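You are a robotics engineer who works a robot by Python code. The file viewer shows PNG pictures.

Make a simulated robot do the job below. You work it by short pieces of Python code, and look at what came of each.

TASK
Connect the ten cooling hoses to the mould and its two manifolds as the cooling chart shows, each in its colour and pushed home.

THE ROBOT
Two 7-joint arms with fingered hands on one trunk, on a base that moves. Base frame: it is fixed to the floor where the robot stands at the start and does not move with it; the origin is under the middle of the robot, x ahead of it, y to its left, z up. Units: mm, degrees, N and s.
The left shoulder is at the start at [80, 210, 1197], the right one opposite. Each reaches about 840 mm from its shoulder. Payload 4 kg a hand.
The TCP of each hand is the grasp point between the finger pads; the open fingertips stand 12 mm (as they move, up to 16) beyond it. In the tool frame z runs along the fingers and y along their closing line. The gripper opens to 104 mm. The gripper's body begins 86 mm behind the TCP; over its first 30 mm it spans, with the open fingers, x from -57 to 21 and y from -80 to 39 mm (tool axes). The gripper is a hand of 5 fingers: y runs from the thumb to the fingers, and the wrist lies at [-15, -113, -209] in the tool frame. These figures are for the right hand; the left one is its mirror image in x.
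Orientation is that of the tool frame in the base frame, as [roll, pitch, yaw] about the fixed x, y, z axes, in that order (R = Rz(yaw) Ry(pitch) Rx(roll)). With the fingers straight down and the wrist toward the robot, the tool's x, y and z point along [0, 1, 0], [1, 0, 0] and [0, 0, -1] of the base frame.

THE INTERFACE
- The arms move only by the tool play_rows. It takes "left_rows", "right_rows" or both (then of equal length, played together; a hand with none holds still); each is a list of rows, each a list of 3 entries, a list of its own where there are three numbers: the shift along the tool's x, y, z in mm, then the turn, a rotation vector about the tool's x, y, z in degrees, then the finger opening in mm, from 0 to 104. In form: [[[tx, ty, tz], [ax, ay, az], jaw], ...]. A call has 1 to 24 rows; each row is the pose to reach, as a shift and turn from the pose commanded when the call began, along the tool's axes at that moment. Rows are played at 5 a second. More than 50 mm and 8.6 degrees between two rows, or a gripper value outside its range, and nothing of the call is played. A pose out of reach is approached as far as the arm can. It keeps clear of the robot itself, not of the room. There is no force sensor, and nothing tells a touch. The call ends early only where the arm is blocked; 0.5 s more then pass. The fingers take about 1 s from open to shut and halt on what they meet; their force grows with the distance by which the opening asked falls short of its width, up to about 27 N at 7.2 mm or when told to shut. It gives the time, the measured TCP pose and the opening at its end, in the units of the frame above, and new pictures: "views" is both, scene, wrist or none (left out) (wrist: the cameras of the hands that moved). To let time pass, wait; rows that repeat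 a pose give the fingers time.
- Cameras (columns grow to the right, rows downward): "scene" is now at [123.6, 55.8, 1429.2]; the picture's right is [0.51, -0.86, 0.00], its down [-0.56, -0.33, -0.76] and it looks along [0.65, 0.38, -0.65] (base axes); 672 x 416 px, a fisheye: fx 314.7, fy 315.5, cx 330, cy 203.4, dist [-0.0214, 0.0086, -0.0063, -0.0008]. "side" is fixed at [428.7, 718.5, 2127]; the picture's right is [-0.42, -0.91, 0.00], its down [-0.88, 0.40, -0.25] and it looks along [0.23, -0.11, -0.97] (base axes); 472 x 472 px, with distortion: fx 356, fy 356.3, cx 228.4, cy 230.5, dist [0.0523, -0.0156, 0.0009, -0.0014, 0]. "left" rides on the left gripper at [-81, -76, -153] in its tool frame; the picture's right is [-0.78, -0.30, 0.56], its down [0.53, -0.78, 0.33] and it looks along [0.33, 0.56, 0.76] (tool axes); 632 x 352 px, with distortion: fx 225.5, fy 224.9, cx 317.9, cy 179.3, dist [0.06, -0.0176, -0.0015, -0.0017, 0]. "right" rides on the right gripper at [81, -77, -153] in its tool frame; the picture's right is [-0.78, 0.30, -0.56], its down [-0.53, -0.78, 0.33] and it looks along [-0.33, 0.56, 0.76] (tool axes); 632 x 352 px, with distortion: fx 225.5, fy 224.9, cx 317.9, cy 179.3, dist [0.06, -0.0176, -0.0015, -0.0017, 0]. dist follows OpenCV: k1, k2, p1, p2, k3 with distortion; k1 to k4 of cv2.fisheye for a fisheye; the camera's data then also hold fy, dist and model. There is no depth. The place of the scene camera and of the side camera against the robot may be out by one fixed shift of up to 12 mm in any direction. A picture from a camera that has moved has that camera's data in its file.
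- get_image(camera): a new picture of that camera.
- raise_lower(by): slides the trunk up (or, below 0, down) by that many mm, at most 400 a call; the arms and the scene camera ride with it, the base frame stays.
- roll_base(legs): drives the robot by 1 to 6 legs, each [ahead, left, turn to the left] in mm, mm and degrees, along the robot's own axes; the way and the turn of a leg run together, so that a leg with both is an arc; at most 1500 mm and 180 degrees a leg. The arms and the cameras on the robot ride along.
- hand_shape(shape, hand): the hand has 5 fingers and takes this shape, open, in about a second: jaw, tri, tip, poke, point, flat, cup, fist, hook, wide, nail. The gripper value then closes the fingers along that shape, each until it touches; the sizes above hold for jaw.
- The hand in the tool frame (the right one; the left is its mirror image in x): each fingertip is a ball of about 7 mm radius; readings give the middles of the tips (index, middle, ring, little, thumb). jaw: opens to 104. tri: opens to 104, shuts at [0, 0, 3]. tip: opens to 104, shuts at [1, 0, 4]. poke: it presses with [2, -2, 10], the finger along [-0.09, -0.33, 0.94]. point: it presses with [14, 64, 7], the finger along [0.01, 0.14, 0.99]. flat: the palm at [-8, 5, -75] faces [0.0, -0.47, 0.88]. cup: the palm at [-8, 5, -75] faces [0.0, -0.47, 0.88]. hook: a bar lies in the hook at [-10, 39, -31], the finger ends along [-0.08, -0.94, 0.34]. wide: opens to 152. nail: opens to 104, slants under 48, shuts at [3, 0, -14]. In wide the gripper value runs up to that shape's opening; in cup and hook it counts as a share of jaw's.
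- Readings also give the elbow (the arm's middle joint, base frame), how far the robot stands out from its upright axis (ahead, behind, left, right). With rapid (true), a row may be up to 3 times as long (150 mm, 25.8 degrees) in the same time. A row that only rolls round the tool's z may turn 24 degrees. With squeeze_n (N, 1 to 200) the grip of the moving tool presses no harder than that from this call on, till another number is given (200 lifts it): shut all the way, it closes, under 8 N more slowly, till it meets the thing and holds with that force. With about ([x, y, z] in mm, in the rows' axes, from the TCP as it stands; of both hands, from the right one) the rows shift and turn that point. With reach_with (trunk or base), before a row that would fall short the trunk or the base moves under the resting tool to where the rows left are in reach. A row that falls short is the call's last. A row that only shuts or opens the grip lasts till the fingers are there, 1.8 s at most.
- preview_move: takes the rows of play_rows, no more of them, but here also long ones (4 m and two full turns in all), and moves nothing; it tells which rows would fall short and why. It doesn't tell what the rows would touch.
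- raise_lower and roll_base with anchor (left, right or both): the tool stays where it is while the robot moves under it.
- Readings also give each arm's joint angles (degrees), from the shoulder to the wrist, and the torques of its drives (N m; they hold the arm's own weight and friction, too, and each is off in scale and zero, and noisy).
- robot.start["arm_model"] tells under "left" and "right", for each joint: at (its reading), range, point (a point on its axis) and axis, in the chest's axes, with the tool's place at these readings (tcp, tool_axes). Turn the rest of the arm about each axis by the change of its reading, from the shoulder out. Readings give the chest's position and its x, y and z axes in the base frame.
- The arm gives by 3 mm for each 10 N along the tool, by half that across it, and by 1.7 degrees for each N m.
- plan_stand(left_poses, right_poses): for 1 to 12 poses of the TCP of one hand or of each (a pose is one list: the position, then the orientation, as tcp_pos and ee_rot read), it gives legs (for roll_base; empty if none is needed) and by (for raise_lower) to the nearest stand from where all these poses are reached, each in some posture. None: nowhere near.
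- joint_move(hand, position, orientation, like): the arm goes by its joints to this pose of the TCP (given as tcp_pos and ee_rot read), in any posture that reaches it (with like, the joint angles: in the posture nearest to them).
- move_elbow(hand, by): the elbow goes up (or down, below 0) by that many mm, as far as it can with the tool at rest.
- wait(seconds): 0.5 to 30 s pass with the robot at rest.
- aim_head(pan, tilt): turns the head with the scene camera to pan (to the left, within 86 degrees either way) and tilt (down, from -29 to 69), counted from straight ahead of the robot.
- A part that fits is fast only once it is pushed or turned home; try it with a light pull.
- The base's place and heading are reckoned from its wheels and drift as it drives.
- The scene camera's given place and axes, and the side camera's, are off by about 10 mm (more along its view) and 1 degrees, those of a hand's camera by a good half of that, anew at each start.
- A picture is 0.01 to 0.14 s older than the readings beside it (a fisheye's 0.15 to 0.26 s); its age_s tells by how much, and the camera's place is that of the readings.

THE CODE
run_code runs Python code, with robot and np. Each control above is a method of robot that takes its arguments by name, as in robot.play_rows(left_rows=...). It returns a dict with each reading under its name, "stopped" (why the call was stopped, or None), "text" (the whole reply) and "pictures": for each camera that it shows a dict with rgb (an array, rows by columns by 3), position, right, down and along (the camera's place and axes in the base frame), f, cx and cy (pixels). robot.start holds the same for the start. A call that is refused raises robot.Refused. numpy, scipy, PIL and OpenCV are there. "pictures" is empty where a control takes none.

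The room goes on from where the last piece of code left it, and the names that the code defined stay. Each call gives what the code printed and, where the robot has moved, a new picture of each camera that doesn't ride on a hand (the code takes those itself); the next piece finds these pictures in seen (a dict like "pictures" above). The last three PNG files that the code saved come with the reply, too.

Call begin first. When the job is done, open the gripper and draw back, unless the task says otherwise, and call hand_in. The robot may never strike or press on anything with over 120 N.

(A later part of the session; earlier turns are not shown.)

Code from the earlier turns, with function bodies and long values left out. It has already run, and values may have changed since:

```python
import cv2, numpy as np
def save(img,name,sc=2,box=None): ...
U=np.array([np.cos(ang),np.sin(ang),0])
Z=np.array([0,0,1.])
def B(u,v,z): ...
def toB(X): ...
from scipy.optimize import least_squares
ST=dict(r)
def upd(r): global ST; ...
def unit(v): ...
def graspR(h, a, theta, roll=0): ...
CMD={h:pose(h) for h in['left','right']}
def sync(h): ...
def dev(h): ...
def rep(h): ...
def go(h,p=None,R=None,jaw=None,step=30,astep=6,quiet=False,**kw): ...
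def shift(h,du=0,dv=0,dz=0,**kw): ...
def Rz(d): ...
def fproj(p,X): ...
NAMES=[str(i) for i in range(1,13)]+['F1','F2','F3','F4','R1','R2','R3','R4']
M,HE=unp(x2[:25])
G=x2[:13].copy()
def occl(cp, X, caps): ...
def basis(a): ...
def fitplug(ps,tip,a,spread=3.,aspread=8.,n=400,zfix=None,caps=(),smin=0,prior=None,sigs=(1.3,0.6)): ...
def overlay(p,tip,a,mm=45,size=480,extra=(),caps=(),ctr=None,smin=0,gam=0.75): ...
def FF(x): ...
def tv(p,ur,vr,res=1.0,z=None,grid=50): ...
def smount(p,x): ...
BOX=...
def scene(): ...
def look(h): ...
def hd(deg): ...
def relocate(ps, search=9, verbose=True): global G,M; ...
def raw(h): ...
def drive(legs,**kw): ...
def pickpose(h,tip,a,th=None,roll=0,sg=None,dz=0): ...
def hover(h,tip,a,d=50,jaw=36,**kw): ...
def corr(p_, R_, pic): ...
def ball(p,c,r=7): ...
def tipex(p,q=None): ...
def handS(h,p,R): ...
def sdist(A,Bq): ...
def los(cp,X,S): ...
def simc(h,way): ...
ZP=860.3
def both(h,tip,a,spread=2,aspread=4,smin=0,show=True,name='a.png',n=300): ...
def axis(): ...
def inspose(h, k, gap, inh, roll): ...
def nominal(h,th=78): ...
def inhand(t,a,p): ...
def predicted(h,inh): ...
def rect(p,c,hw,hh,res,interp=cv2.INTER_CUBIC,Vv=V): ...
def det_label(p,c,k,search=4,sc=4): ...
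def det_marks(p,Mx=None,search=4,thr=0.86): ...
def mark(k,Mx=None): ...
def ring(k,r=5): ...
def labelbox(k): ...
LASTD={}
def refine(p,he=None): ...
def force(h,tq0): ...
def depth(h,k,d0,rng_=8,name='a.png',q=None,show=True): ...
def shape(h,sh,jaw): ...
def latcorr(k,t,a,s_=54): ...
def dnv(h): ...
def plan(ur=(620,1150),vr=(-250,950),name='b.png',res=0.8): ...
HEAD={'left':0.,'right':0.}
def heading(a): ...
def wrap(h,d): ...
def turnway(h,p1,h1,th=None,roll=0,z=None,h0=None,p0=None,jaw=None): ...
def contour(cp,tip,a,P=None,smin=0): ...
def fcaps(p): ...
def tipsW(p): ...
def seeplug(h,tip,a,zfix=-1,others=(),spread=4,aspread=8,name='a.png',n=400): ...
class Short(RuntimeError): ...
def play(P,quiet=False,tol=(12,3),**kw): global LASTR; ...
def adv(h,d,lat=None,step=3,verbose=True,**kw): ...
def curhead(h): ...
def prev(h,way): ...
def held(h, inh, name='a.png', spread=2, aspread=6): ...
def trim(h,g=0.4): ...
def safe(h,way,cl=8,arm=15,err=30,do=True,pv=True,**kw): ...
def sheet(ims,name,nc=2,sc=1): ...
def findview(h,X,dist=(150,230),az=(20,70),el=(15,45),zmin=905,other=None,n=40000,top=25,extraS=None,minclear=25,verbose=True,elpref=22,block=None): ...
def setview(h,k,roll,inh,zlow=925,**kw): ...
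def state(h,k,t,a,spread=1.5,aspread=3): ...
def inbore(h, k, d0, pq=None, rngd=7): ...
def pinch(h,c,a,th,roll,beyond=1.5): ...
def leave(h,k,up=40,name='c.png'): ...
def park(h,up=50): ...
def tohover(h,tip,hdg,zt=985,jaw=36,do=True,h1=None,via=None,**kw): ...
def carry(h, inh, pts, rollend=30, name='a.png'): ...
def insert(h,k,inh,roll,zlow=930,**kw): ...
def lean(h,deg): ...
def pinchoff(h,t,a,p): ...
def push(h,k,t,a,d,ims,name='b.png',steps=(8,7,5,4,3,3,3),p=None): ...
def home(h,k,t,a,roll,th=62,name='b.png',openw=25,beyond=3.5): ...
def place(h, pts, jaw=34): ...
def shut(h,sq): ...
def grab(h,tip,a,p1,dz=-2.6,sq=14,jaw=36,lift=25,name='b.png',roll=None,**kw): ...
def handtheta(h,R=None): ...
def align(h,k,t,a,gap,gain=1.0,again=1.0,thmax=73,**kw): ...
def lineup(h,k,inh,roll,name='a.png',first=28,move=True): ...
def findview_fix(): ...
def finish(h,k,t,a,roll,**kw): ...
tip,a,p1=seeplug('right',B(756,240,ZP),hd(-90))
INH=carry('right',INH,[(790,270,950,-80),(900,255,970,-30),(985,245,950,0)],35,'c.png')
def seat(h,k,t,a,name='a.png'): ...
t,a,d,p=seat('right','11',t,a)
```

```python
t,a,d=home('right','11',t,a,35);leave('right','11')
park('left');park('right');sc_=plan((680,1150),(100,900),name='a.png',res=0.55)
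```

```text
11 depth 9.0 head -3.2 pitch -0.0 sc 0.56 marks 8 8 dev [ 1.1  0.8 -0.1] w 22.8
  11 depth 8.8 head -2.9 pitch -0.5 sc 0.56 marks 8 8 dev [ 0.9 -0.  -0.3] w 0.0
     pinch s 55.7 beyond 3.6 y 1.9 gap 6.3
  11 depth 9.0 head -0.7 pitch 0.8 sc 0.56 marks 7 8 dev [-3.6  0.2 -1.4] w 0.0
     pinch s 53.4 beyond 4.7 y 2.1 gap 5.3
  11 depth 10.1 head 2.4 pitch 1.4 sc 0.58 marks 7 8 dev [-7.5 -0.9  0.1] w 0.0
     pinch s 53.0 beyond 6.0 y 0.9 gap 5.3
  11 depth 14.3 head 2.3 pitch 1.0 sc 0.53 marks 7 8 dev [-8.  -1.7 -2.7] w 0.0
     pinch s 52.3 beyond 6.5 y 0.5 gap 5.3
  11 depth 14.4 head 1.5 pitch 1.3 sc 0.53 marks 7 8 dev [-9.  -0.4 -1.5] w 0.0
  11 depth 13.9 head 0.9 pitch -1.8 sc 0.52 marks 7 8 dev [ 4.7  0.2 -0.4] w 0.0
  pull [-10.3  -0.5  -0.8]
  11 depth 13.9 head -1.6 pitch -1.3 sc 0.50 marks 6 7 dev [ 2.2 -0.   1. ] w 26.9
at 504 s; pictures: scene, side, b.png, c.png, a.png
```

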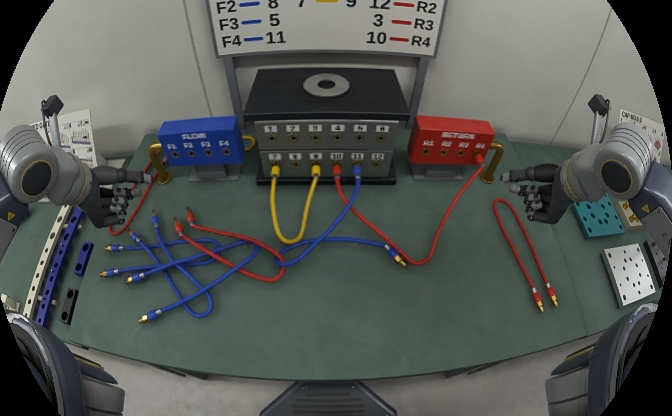

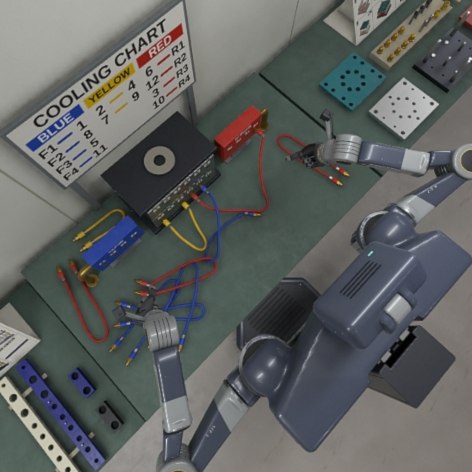

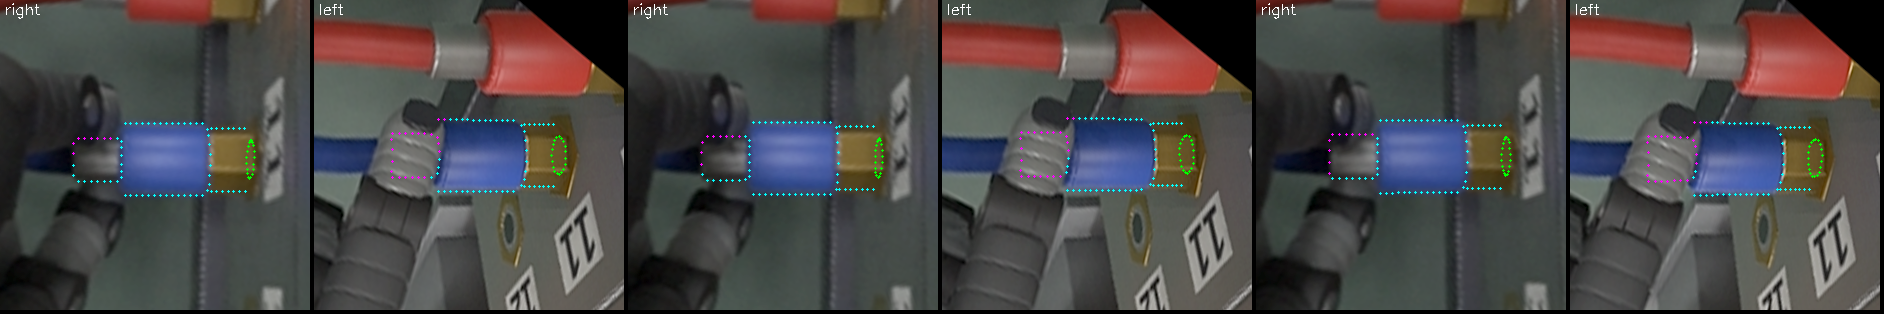

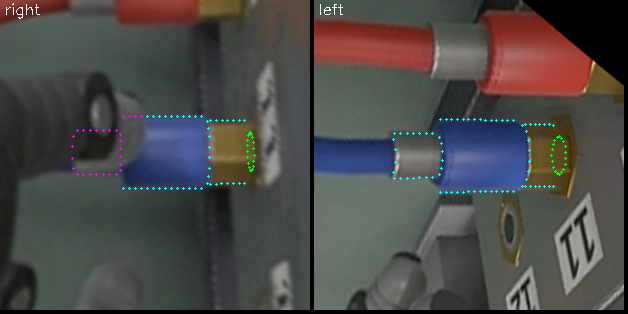

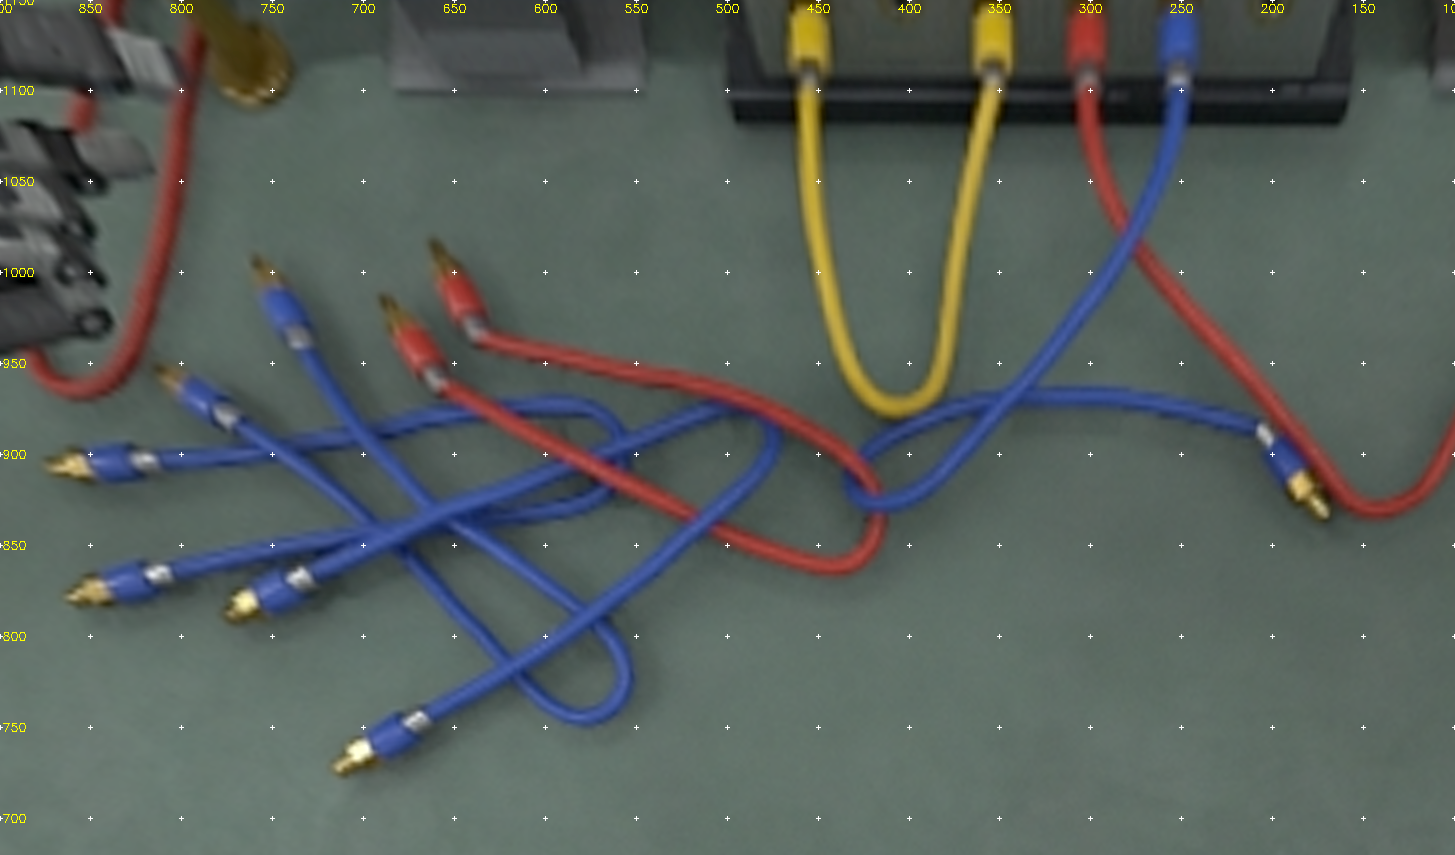

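```python
drive([[-150,0,0]]);LASTD.clear()
ps=[]
safe('left',[(B(880,500,1040),graspR('left',U,40,30),None)]);ps.append(raw('left'))
safe('right',[(B(860,150,1040),graspR('right',U,40,30),None)]);ps.append(raw('right'))
def relocate(ps,search=10):
    global M,G
    c0=np.mean([M[k] for k in NAMES[:12]],0)
    def mv(x): return {k:c0+Rz(x[2])@(v-c0)+B(x[0],x[1],x[3]) for k,v in M.items()}
    x=np.zeros(4)
    for it in range(2):
        Mx=mv(x);obs=[det_marks(p,Mx,search if it==0 else 4) for p in ps]
        if sum(len(o) for o in obs)<5: raise RuntimeError('too few marks')
        f=least_squares(lambda x:np.concatenate([(fproj(p,[mark(k,mv(x)) for k in o])-np.array(list(o.values()))).ravel() for p,o in zip(ps,obs) if o]+[[x[3]*3,x[2]*2]]),x,loss='soft_l1');x=f.x
    print('relocate',x.round(2).tolist(),[len(o) for o in obs],round(f.fun.std(),2))
    M=mv(x);G[3]+=x[2]
    for n in BOX: BOX[n]=[tuple(np.array(BOX[n][0])+x[0]),tuple(np.array(BOX[n][1])+x[1]),BOX[n][2]]
    LASTD.clear();return x
relocate(ps)
safe('right',[(B(780,0,1080),graspR('right',U,55,40),None)])
safe('left',turnway('left',B(810,490,960),-100,th=75,jaw=30));HEAD['left']=-100
pa=look('left');shift('left',du=70,dv=20,quiet=True);pb=look('left')
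sheet([tv(z,(780,980),(370,600),0.3,z=862,grid=20) for z in(pa,pb)],'a.png',2);sheet([pa['rgb'],pb['rgb']],'b.png',2)
```

```text
drive None [ 316.8  325.4 1222.7] [187.0, 414.6, 20.2]
left at [ 880.5  500.8 1039.4] dev [ 0.5  0.8 -0.6] [ 0.3 -0.1  0.2] w 33.1 q [  41   90  -95  108 -133   87    9] elb [ 610.  748. 1224.]
right at [ 859.8  150.2 1041.9] dev [-0.2  0.2  1.9] [ 0.1  0.  -0.1] w 26.9 q [  42   96  -98  113 -129   85   15] elb [ 604.  -94. 1262.]
relocate [-2.47, 0.99, 0.15, -0.05] [18, 18] 0.17
right at [ 778.8    1.3 1078.9] dev [-1.2  1.3 -1.1] [ 0.  -0.2  0.2] w 26.9 q [ 87  98 -82 116 -96  71 -36] elb [ 394. -181. 1262.]
left at [810.1 491.5 960.6] dev [0.1 1.5 0.6] [-0.2  0.1 -0.2] w 30.4 q [  58  100 -111  108 -110   31 -122] elb [ 535.  795. 1278.]
at 519 s; pictures: scene, side, a.png, b.png
```

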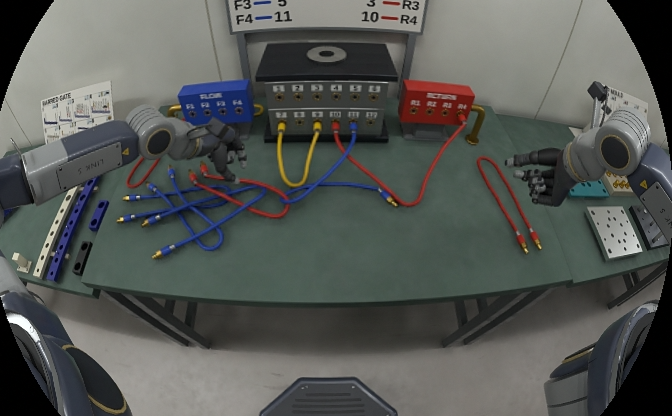

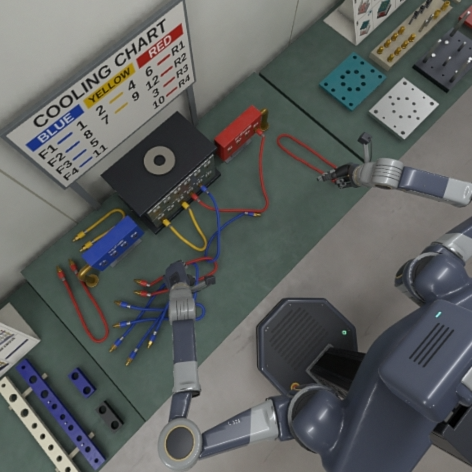

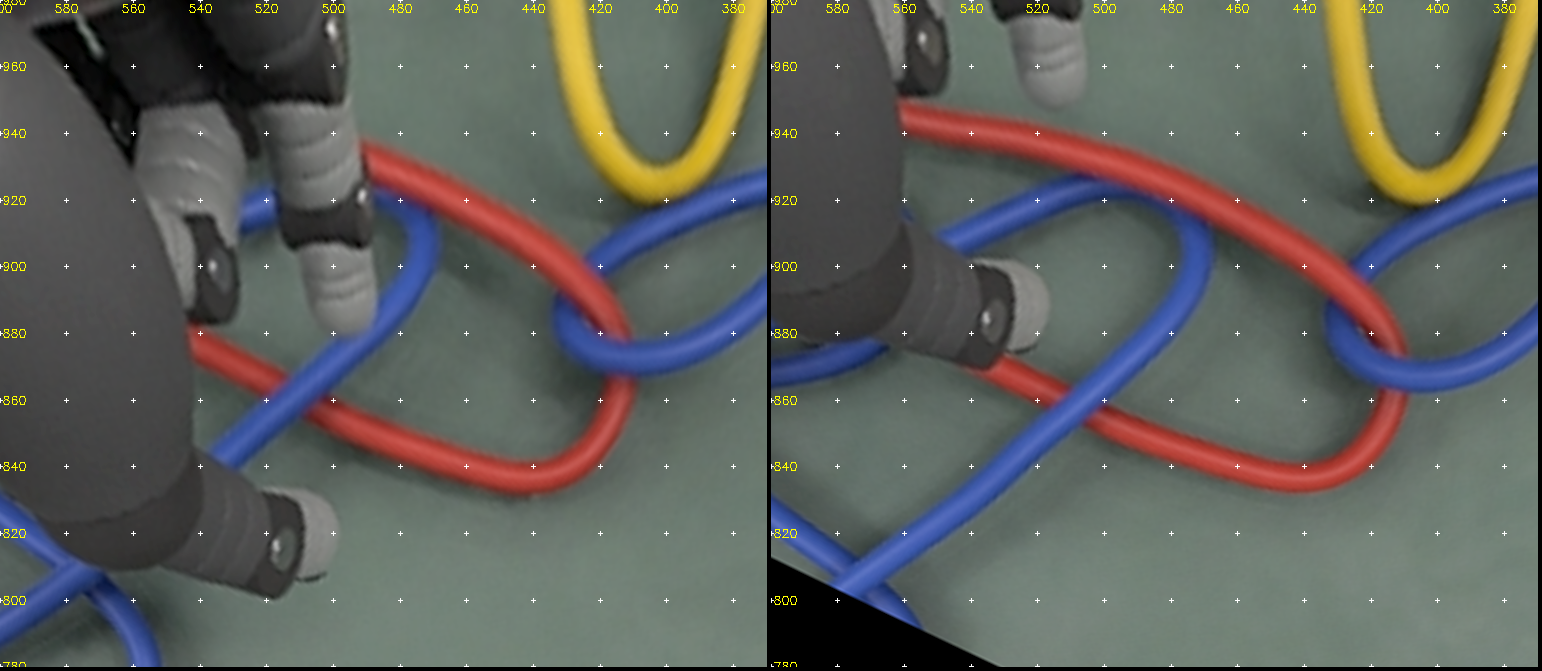

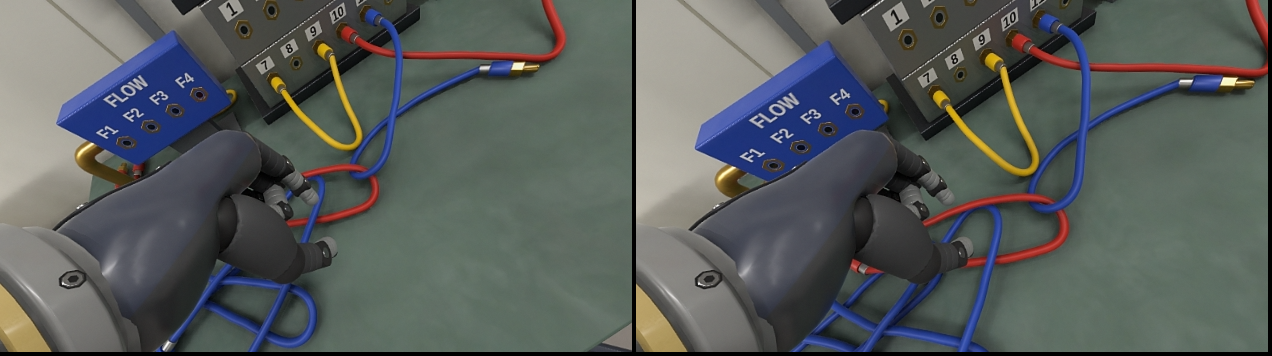

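```python
pp,R=corr(*pinch('left',B(841,464,862),hd(-106),80,0,beyond=3),pb)
safe('left',[(pp+Z*35,R,26)],quiet=True);go('left',pp,R,step=9);HEAD['left']=-106
shut('left',9);print(ST['left_gripper_width'],ST['left_fingertips'])
shift('left',dz=30,step=8);p=look('left');ims=[p['rgb']]
shift('left',dz=100,step=12);ims.append(look('left')['rgb']);print(ST['left_fingertips']);sheet(ims,'a.png',2)
```

```text
left at [846.  464.7 863.2] dev [ 0.  -0.5  1. ] [-0.   0.  -0.2] w 27.8 q [  45   86 -119   92 -124   27 -122] elb [ 595.  762. 1211.]
0.2 [[-1.6, 6.2, 5.2], [8.0, -3.0, -54.9], [25.2, -5.8, -61.3], [35.7, -6.9, -68.0], [0.3, -14.2, 3.5]]
left at [845.1 466.3 891.3] dev [-0.8  1.  -0.9] [-0.   0.  -0.2] w 0.2 q [  46   91 -118   95 -119   28 -123] elb [ 590.  764. 1233.]
left at [845.3 465.5 990.2] dev [-0.7  0.2 -2. ] [-0.   0.  -0.2] w 0.2 q [  50  100 -105  100 -101   38 -134] elb [ 570.  773. 1280.]
[[-0.9, 7.3, 4.7], [8.3, -2.6, -58.5], [26.4, -4.8, -65.1], [37.4, -5.6, -71.1], [0.4, -13.0, 4.1]]
at 528 s; pictures: scene, side, a.png
```

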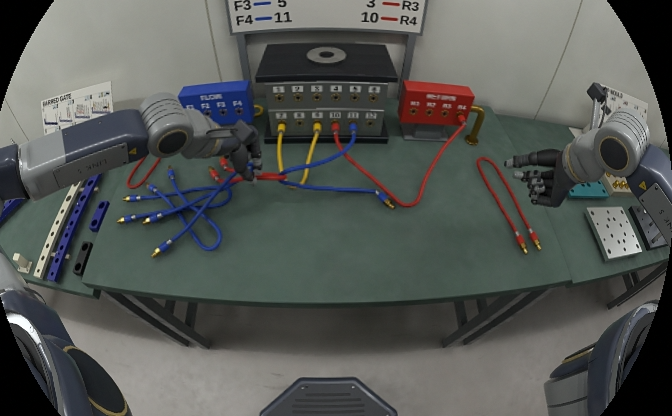

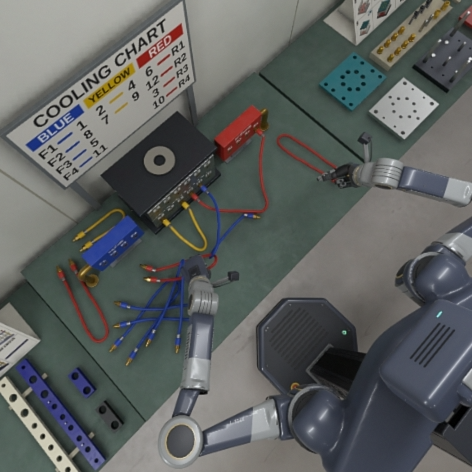

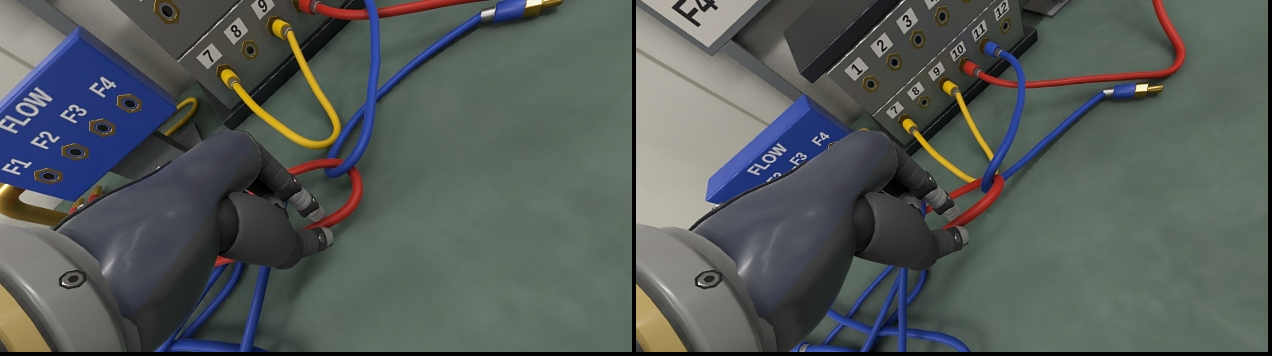

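```python
aa=unit(hd(-106)*np.cos(np.radians(50))+Z*np.sin(np.radians(50)))
safe('left',[(B(845,450,1090),graspR('left',aa,80,0),None)],step=12,astep=4)
s1=scene();r1=look('right')
def trunk(by,**kw):
    r=upd(robot.raise_lower(by=by,**kw));print('trunk',r['stopped'],toB(r['chest position']))
    for h in CMD:
        if np.linalg.norm(dev(h)[0])>4: sync(h)
    LASTD.clear()
trunk(80);s2=scene();r2=look('right')
sheet([s1['rgb'],r1['rgb'],s2['rgb'],r2['rgb']],'a.png',2,1.3);print(ST['left_fingertips'])
```

```text
left at [ 845.1  450.4 1089.6] dev [ 0.1  0.4 -0.4] [ 0.1 -0.  -0. ] w 0.2 q [  61   75  -82   86  -53   50 -168] elb [ 520.  800. 1147.]
trunk None [ 318.6  325.9 1303.2]
[[-0.8, 5.6, 4.7], [8.3, -2.6, -58.5], [26.4, -4.8, -65.1], [37.4, -5.6, -71.1], [-0.6, -14.3, 4.8]]
at 534 s; pictures: scene, side, a.png
```

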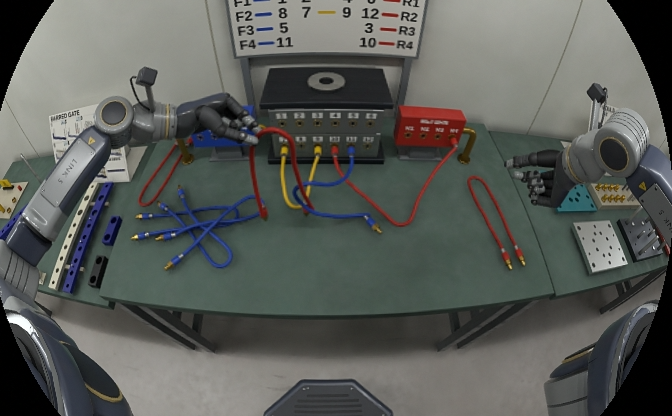

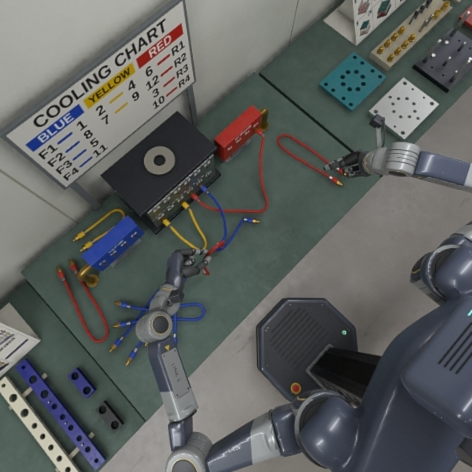

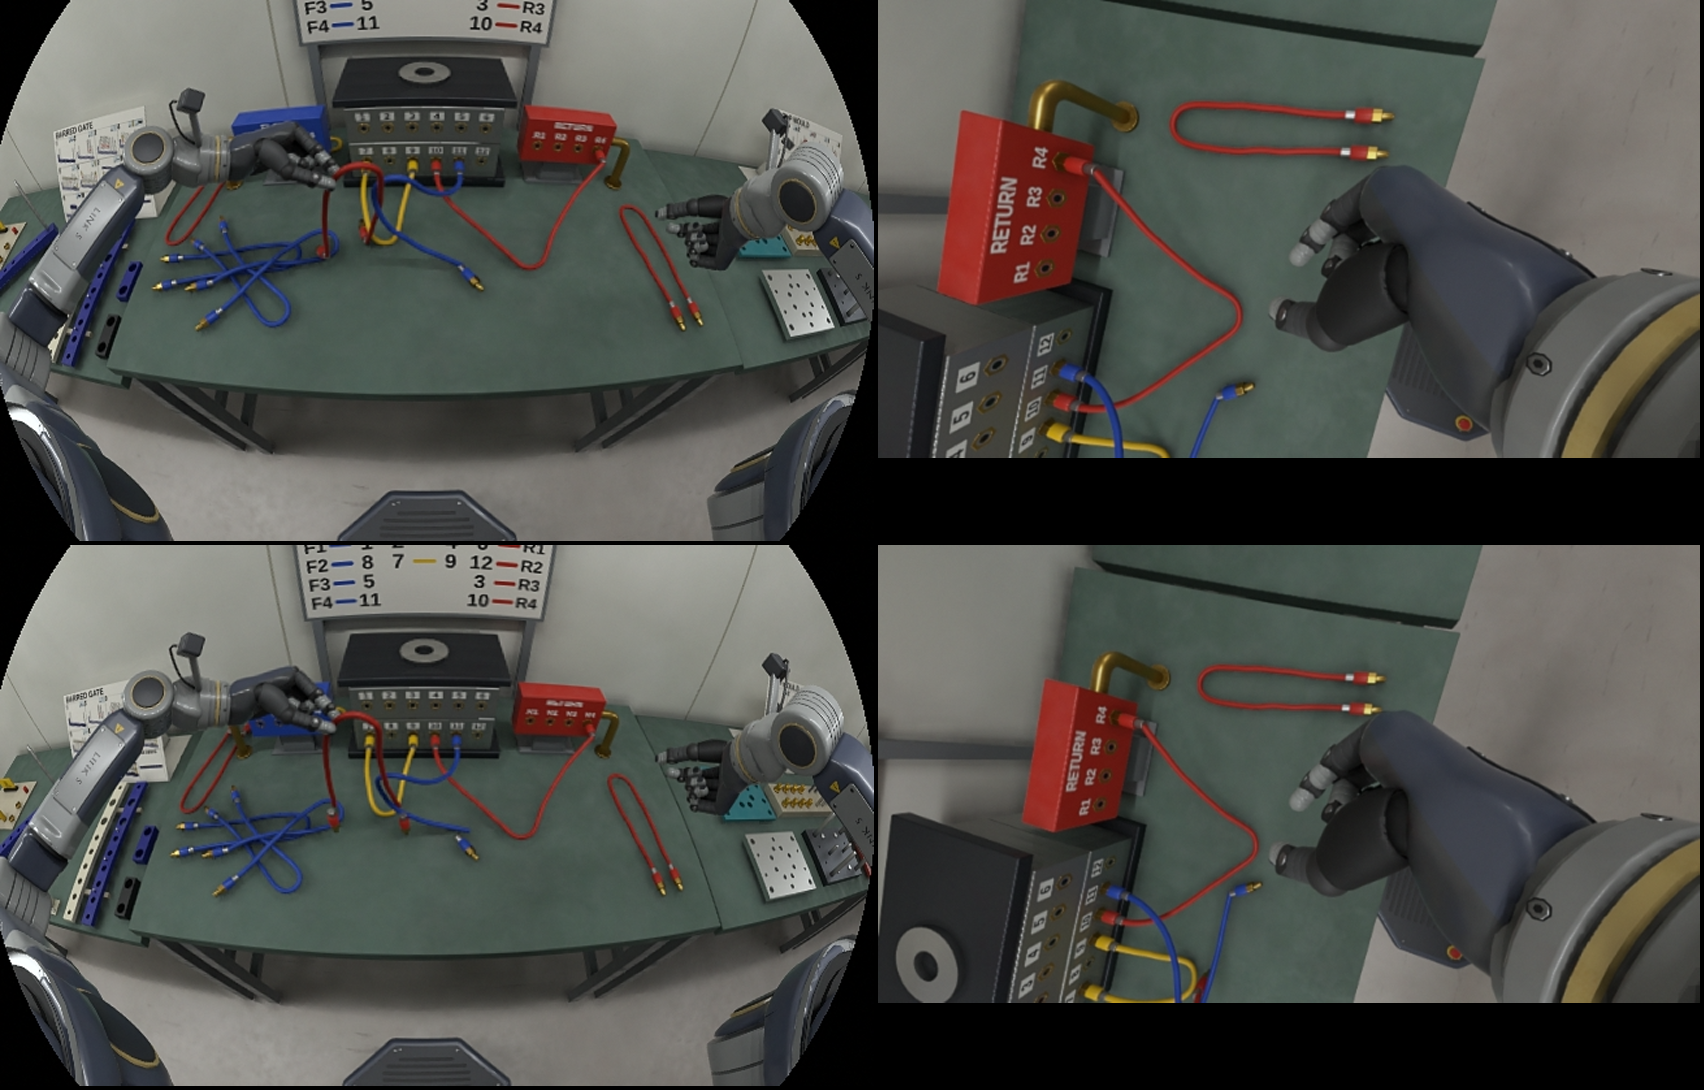

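```python
trunk(55);s1=scene();trunk(60);upd(robot.wait(seconds=1));s2=scene()
sheet([s1['rgb'][40:300,150:480],s2['rgb'][40:300,150:480]],'a.png',2,2.6);print(ST['left_fingertips'],toB(CMD['left'][0]))
```

```text
trunk None [ 319.8  325.4 1356.1]
trunk None [ 319.3  324.4 1418.4]
[[-0.8, 5.6, 4.7], [8.3, -2.6, -58.5], [26.4, -4.8, -65.1], [37.4, -5.6, -71.1], [-0.6, -14.3, 4.8]] [ 845.8  449.9 1284.1]
at 542 s; pictures: scene, side, a.png
```

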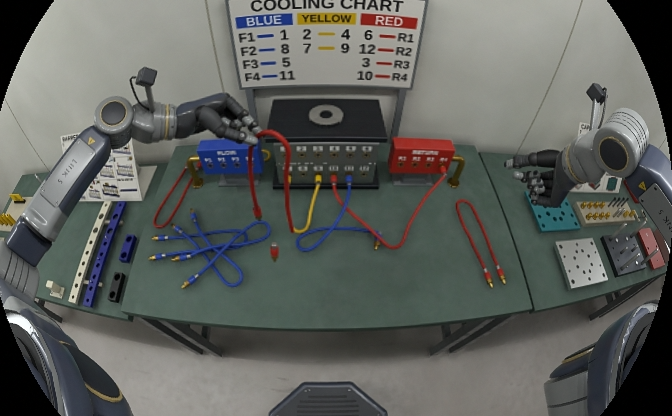

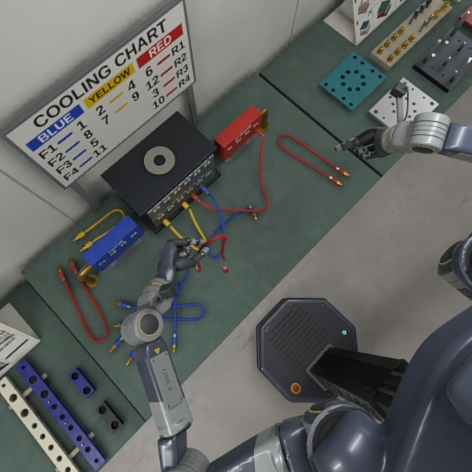

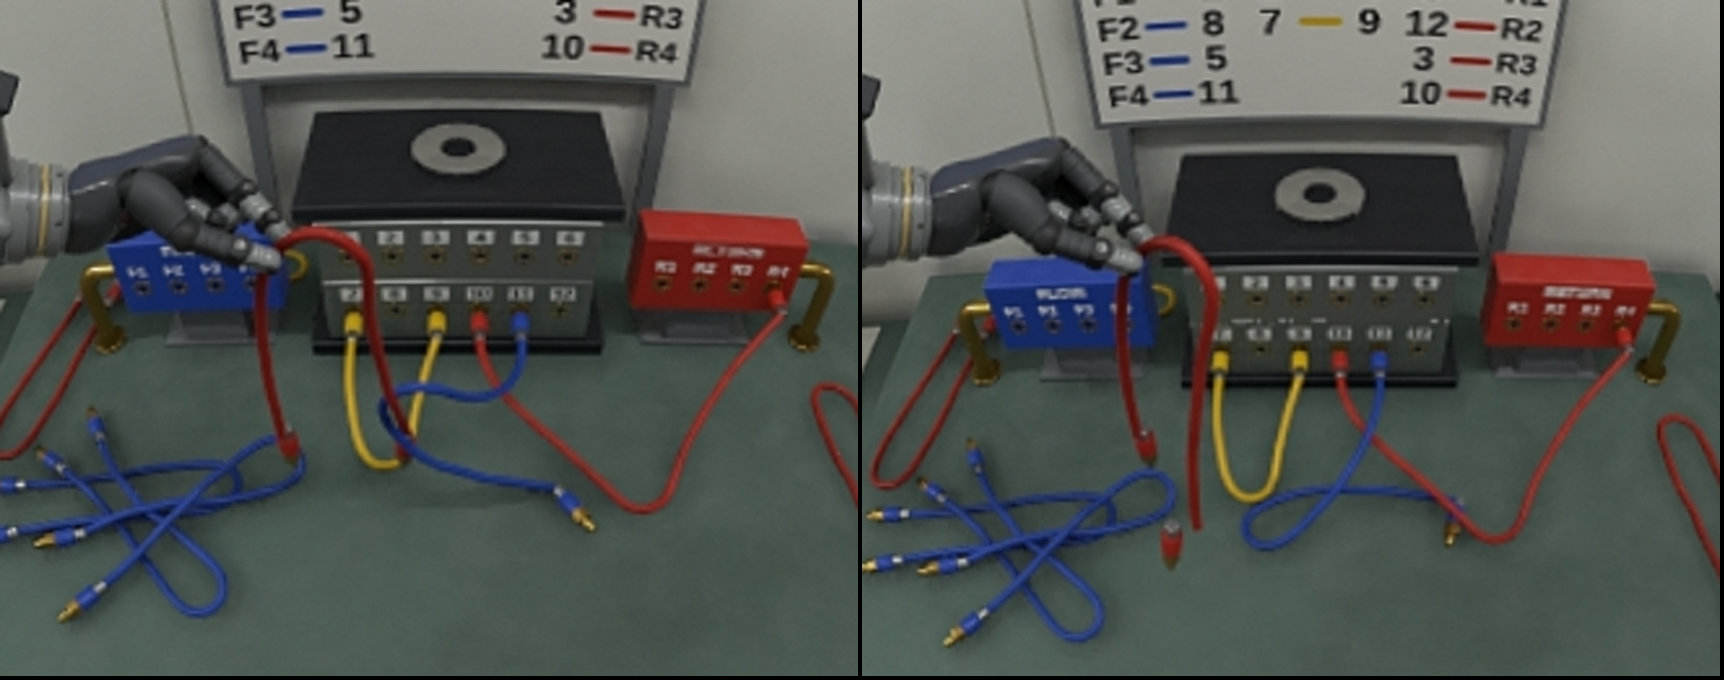

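```python
ims=[]
for i in range(3):
    upd(robot.wait(seconds=3));s2=scene();ims.append(s2['rgb'][100:300,200:430])
sheet(ims,'a.png',3,2.6)
```

```text
at 556 s; pictures: scene, side, a.png
```

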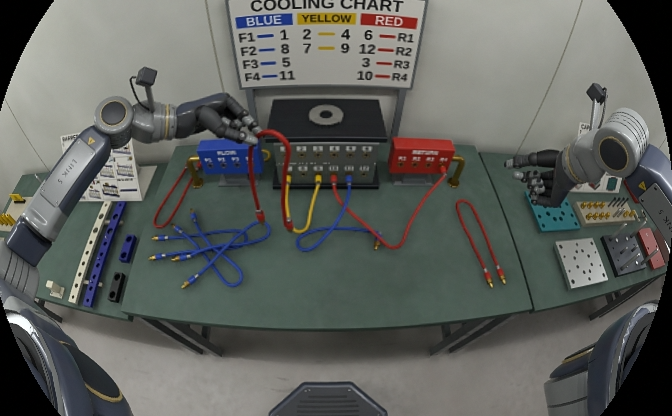

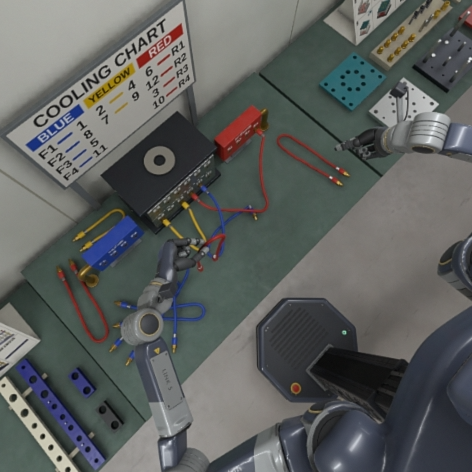

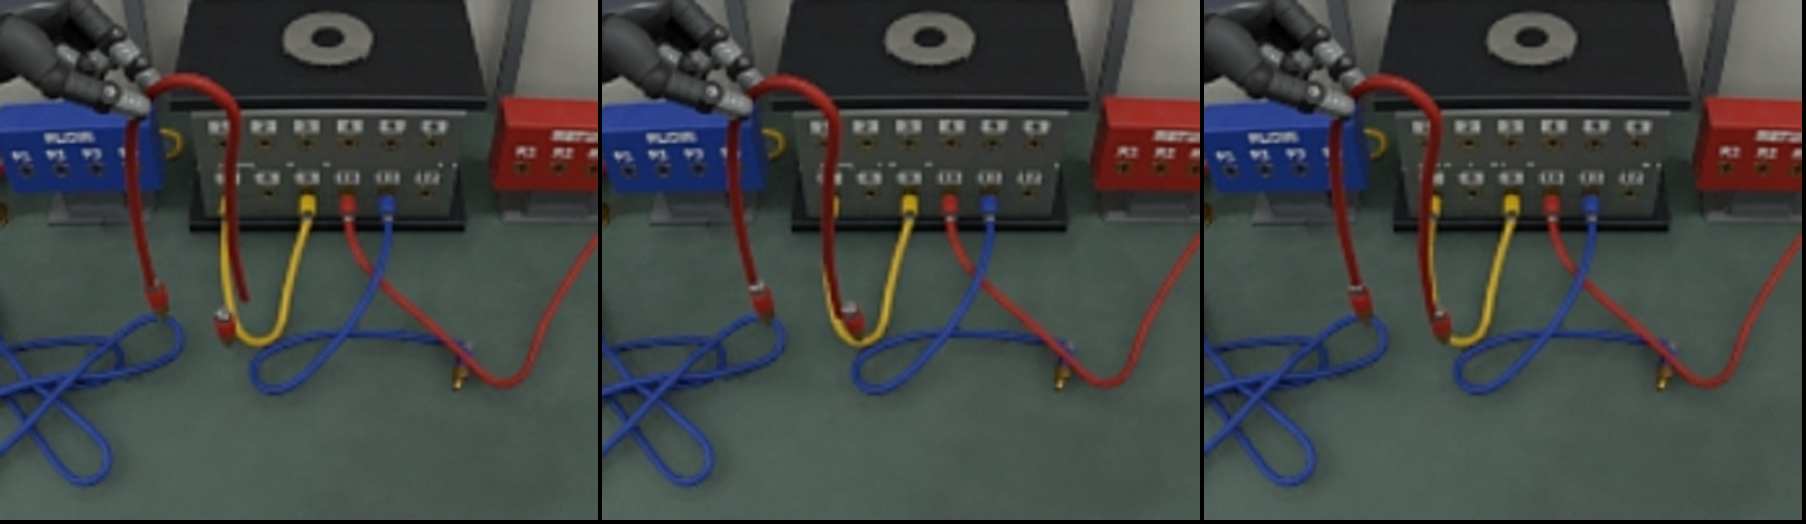

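```python
safe('right',[(CMD['right'][0]+B(-30,-170,0),None,None)],quiet=True)
def pitched(hdg,el): return unit(hd(hdg)*np.cos(np.radians(el))+Z*np.sin(np.radians(el)))
safe('left',[(B(790,300,1284),graspR('left',pitched(-75,50),80,0),None),(B(745,150,1284),graspR('left',pitched(-45,50),80,0),None)],step=10,astep=2)
trunk(-60);upd(robot.wait(seconds=3));s1=scene()
way=[(B(745,190,1150),None,None),(B(745,290,1020),graspR('left',pitched(-45,35),80,0),None),(B(745,400,900),graspR('left',pitched(-45,5),80,0),None)]
safe('left',way,step=12,astep=3);s2=scene();sheet([s1['rgb'],s2['rgb']],'a.png',2,1.3)
```

```text
left at [ 742.1  152.1 1285.8] dev [-2.9  2.1  1.8] [ 0.   0.  -0.2] w 0.2 q [ -21  101 -108  100 -142  103    8] elb [ 675.  448. 1480.]
trunk None [ 316.8  323.  1357.1]
left at [741.8 400.3 898.6] dev [-3.2  0.3 -1.4] [-0.3 -0.1  0.2] w 0.2 q [   1   80 -142   95 -140   73   -4] elb [ 696.  554. 1319.]
at 584 s; pictures: scene, side, a.png
```

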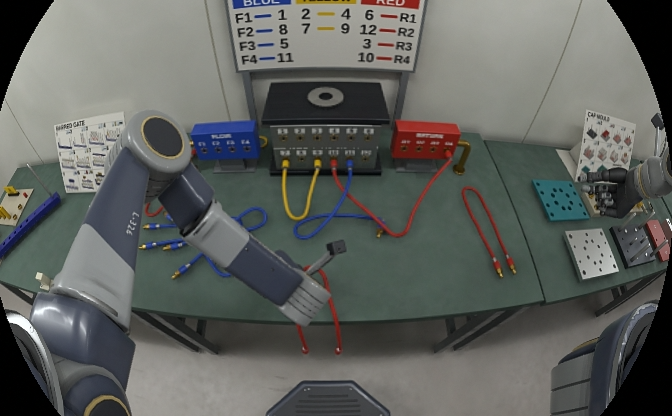

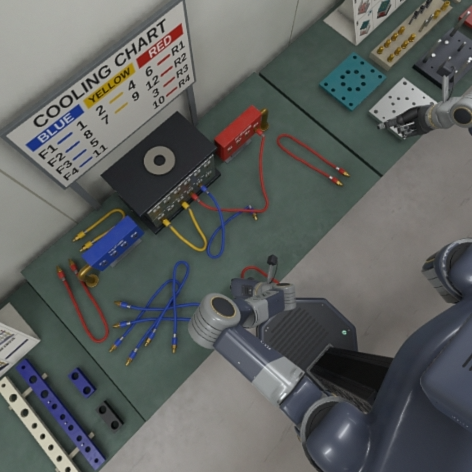

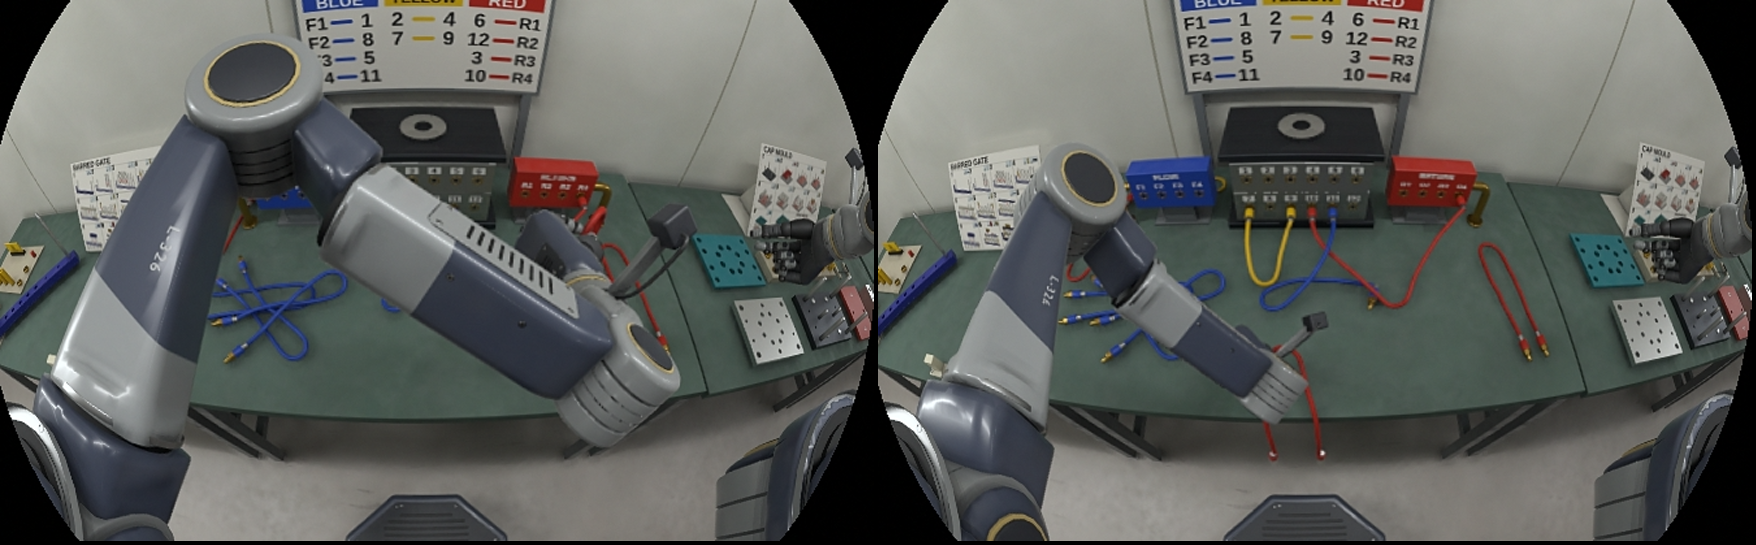

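```python
way=[(B(650,380,930),graspR('left',pitched(-45,25),80,0),None),(B(640,330,1000),graspR('left',pitched(-50,50),80,0),None),(B(660,300,1200),graspR('left',pitched(-60,55),80,0),None)]
safe('left',way,step=14,astep=3)
trunk(100);upd(robot.wait(seconds=2));s1=scene();print(ST['left_fingertips'])
safe('left',[(B(790,400,1300),graspR('left',pitched(-92,55),80,0),None)],step=10,astep=2)
upd(robot.wait(seconds=4));s2=scene();sheet([s1['rgb'],s2['rgb']],'a.png',2,1.3)
```

```text
check {'clear': (46.9, 'table', 0), 'err': 32.0, 'marg': 4, 'q': [-13, 114, -138, 141, -158, 101, 45], 'arm': 265} left hand would fall short: row 5, 6, 7, 8, 9, 10, 11, 12 (row 5: joint 3, 5 at its end (1 is at the shoulder); short by 6.0 mm and 3.0 degrees; another posture of the arm reaches the last pose; with reach_with the robot looks for a place from which the rows are in reach)
Traceback (most recent call last):
  File "code92", line 3, in <module>
    safe('left',way,step=14,astep=3)
    ~~~~^^^^^^^^^^^^^^^^^^^^^^^^^^^^
  File "code64", line 8, in safe
    if do: raise RuntimeError('path not safe')
           ^^^^^^^^^^^^^^^^^^^^^^^^^^^^^^^^^^^
RuntimeError: path not safe
at 588 s; pictures: scene, side
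```

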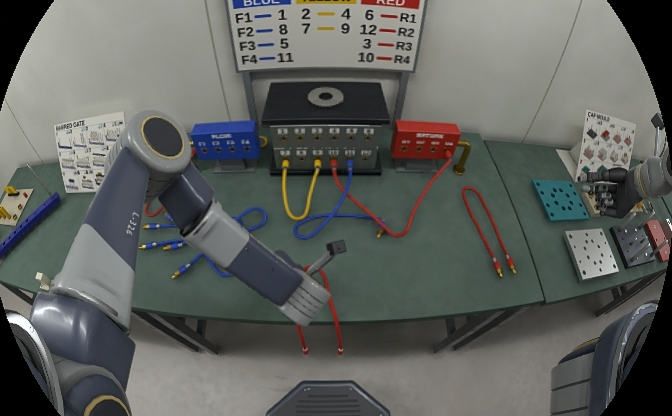

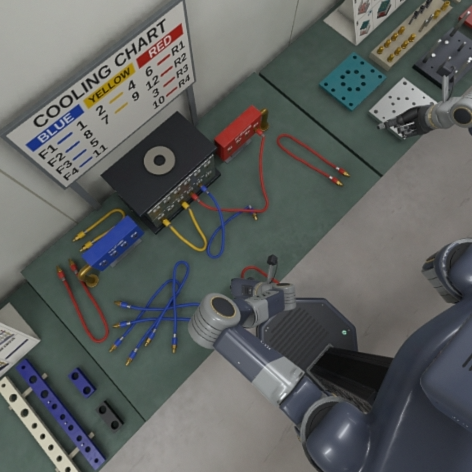

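```python
trunk(-130,anchor='left');rep('left')
way=[(B(700,380,930),graspR('left',pitched(-75,15),80,0),None),(B(660,330,1000),graspR('left',pitched(-90,40),80,0),None),(B(670,320,1060),graspR('left',pitched(-90,50),80,0),None)]
safe('left',way,step=14,astep=3)
trunk(110);trunk(115);upd(robot.wait(seconds=2));s1=scene();print(ST['left_fingertips'],toB(CMD['left'][0]))
save(s1['rgb'],'a.png',1.5)
```

```text
trunk None [ 318.6  323.2 1229.8]
left at [741.9 400.5 899.1] dev [-1.8  0.4 -0.3] [-0.3 -0.1  0.1] w 0.2 q [   7  100 -131  112 -126   78  -12] elb [ 685.  585. 1293.]
check {'clear': (44.1, 'table', 0), 'err': 11.7, 'marg': 4, 'q': [90, 21, -108, 137, -140, 63, -122], 'arm': 327} left hand would fall short: row 7, 8, 9, 10, 11, 12, 13 (row 7: joint 5 at its end (1 is at the shoulder); short by 7.0 mm and 2.0 degrees; another posture of the arm reaches the last pose; with reach_with the robot looks for a place from which the rows are in reach)
Traceback (most recent call last):
  File "code93", line 4, in <module>
    safe('left',way,step=14,astep=3)
    ~~~~^^^^^^^^^^^^^^^^^^^^^^^^^^^^
  File "code64", line 8, in safe
    if do: raise RuntimeError('path not safe')
           ^^^^^^^^^^^^^^^^^^^^^^^^^^^^^^^^^^^
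RuntimeError: path not safe
at 591 s; pictures: scene, side
```

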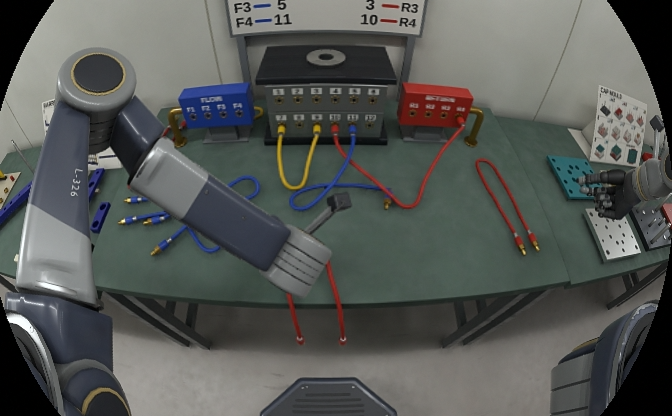

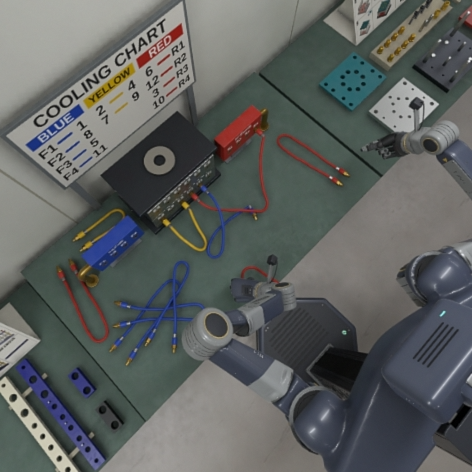

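```python
shift('left',dz=25,quiet=True)
drive([[-85,0,0]]);LASTD.clear();print(toB(CMD['left'][0]))
way=[(B(665,370,990),graspR('left',pitched(-65,25),80,0),None),(B(690,330,1075),graspR('left',pitched(-88,45),80,0),None)]
safe('left',way,step=14,astep=3)
trunk(110);trunk(115);upd(robot.wait(seconds=2));s1=scene();print(ST['left_fingertips'],toB(CMD['left'][0]))
save(s1['rgb'],'a.png',1.5)
```

```text
drive None [ 230.7  323.  1229.5] [101.7, 383.6, 20.0]
[657.1 399.4 922.8]
left at [ 689.   329.7 1075.6] dev [-1.  -0.3  0.6] [ 0.1  0.1 -0.1] w 0.2 q [  51   96 -106  120 -152   24  -45] elb [ 479.  783. 1270.]
trunk None [ 232.1  326.1 1338. ]
trunk None [ 231.4  324.6 1452. ]
[[-0.8, 5.6, 4.7], [8.3, -2.6, -58.5], [26.4, -4.8, -65.1], [37.4, -5.6, -71.1], [-0.6, -14.3, 4.8]] [ 690.2  329.5 1300.2]
at 606 s; pictures: scene, side, a.png
```

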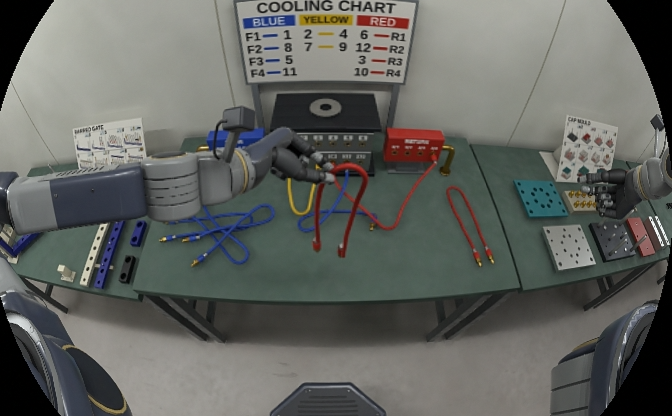

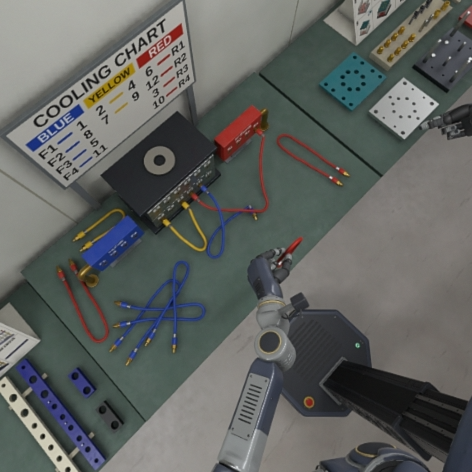

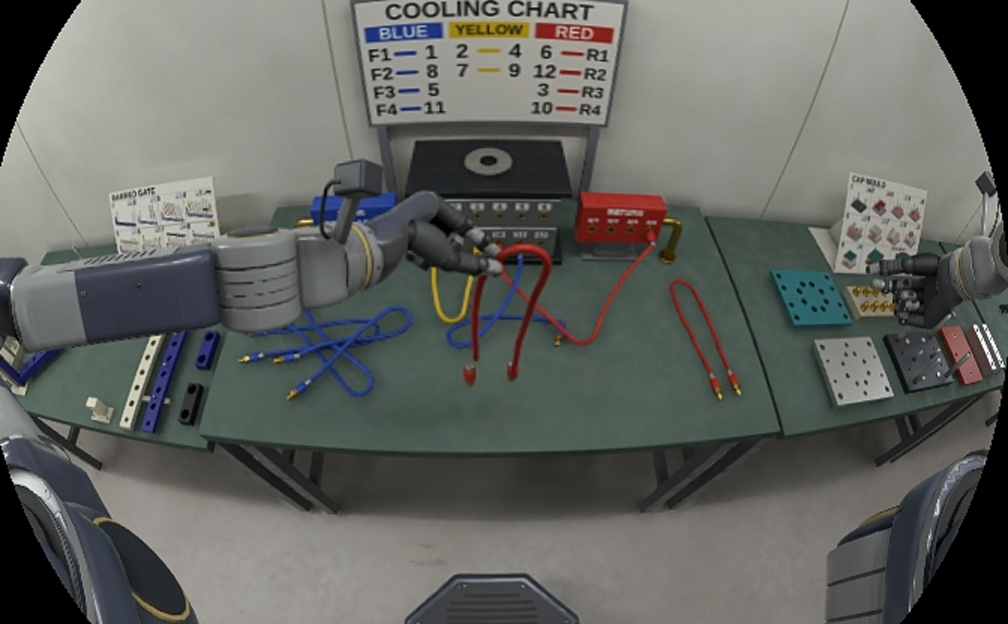

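```python
drive([[90,0,0]]);LASTD.clear()
safe('left',[(B(785,430,1300),graspR('left',pitched(-92,45),80,0),None)],step=8,astep=2)
upd(robot.wait(seconds=4));trunk(-115);upd(robot.wait(seconds=2));ims=[scene()['rgb']]
z=CMD['left'][0][2]
safe('left',[(B(785,370,z-35),None,None),(B(785,300,z-80),graspR('left',pitched(-92,35),80,0),None)],step=10,astep=2);ims.append(scene()['rgb'])
sheet(ims,'a.png',2,1.3)
```

```text
drive None [ 328.1  324.9 1452.9] [187.1, 414.8, 20.2]
left at [ 781.7  431.6 1300.8] dev [-3.3  1.6  0.8] [-0.  -0.3 -0. ] w 0.2 q [  74   84  -97  115  -81   25 -132] elb [ 460.  828. 1426.]
trunk None [ 322.8  326.2 1337.9]
left at [ 785.7  296.8 1106.4] dev [ 0.7 -3.2 -0.2] [-0.4  0.4  0.1] w 0.2 q [  45   68  -97  113 -142   42  -85] elb [ 582.  750. 1223.]
at 629 s; pictures: scene, side, a.png
```

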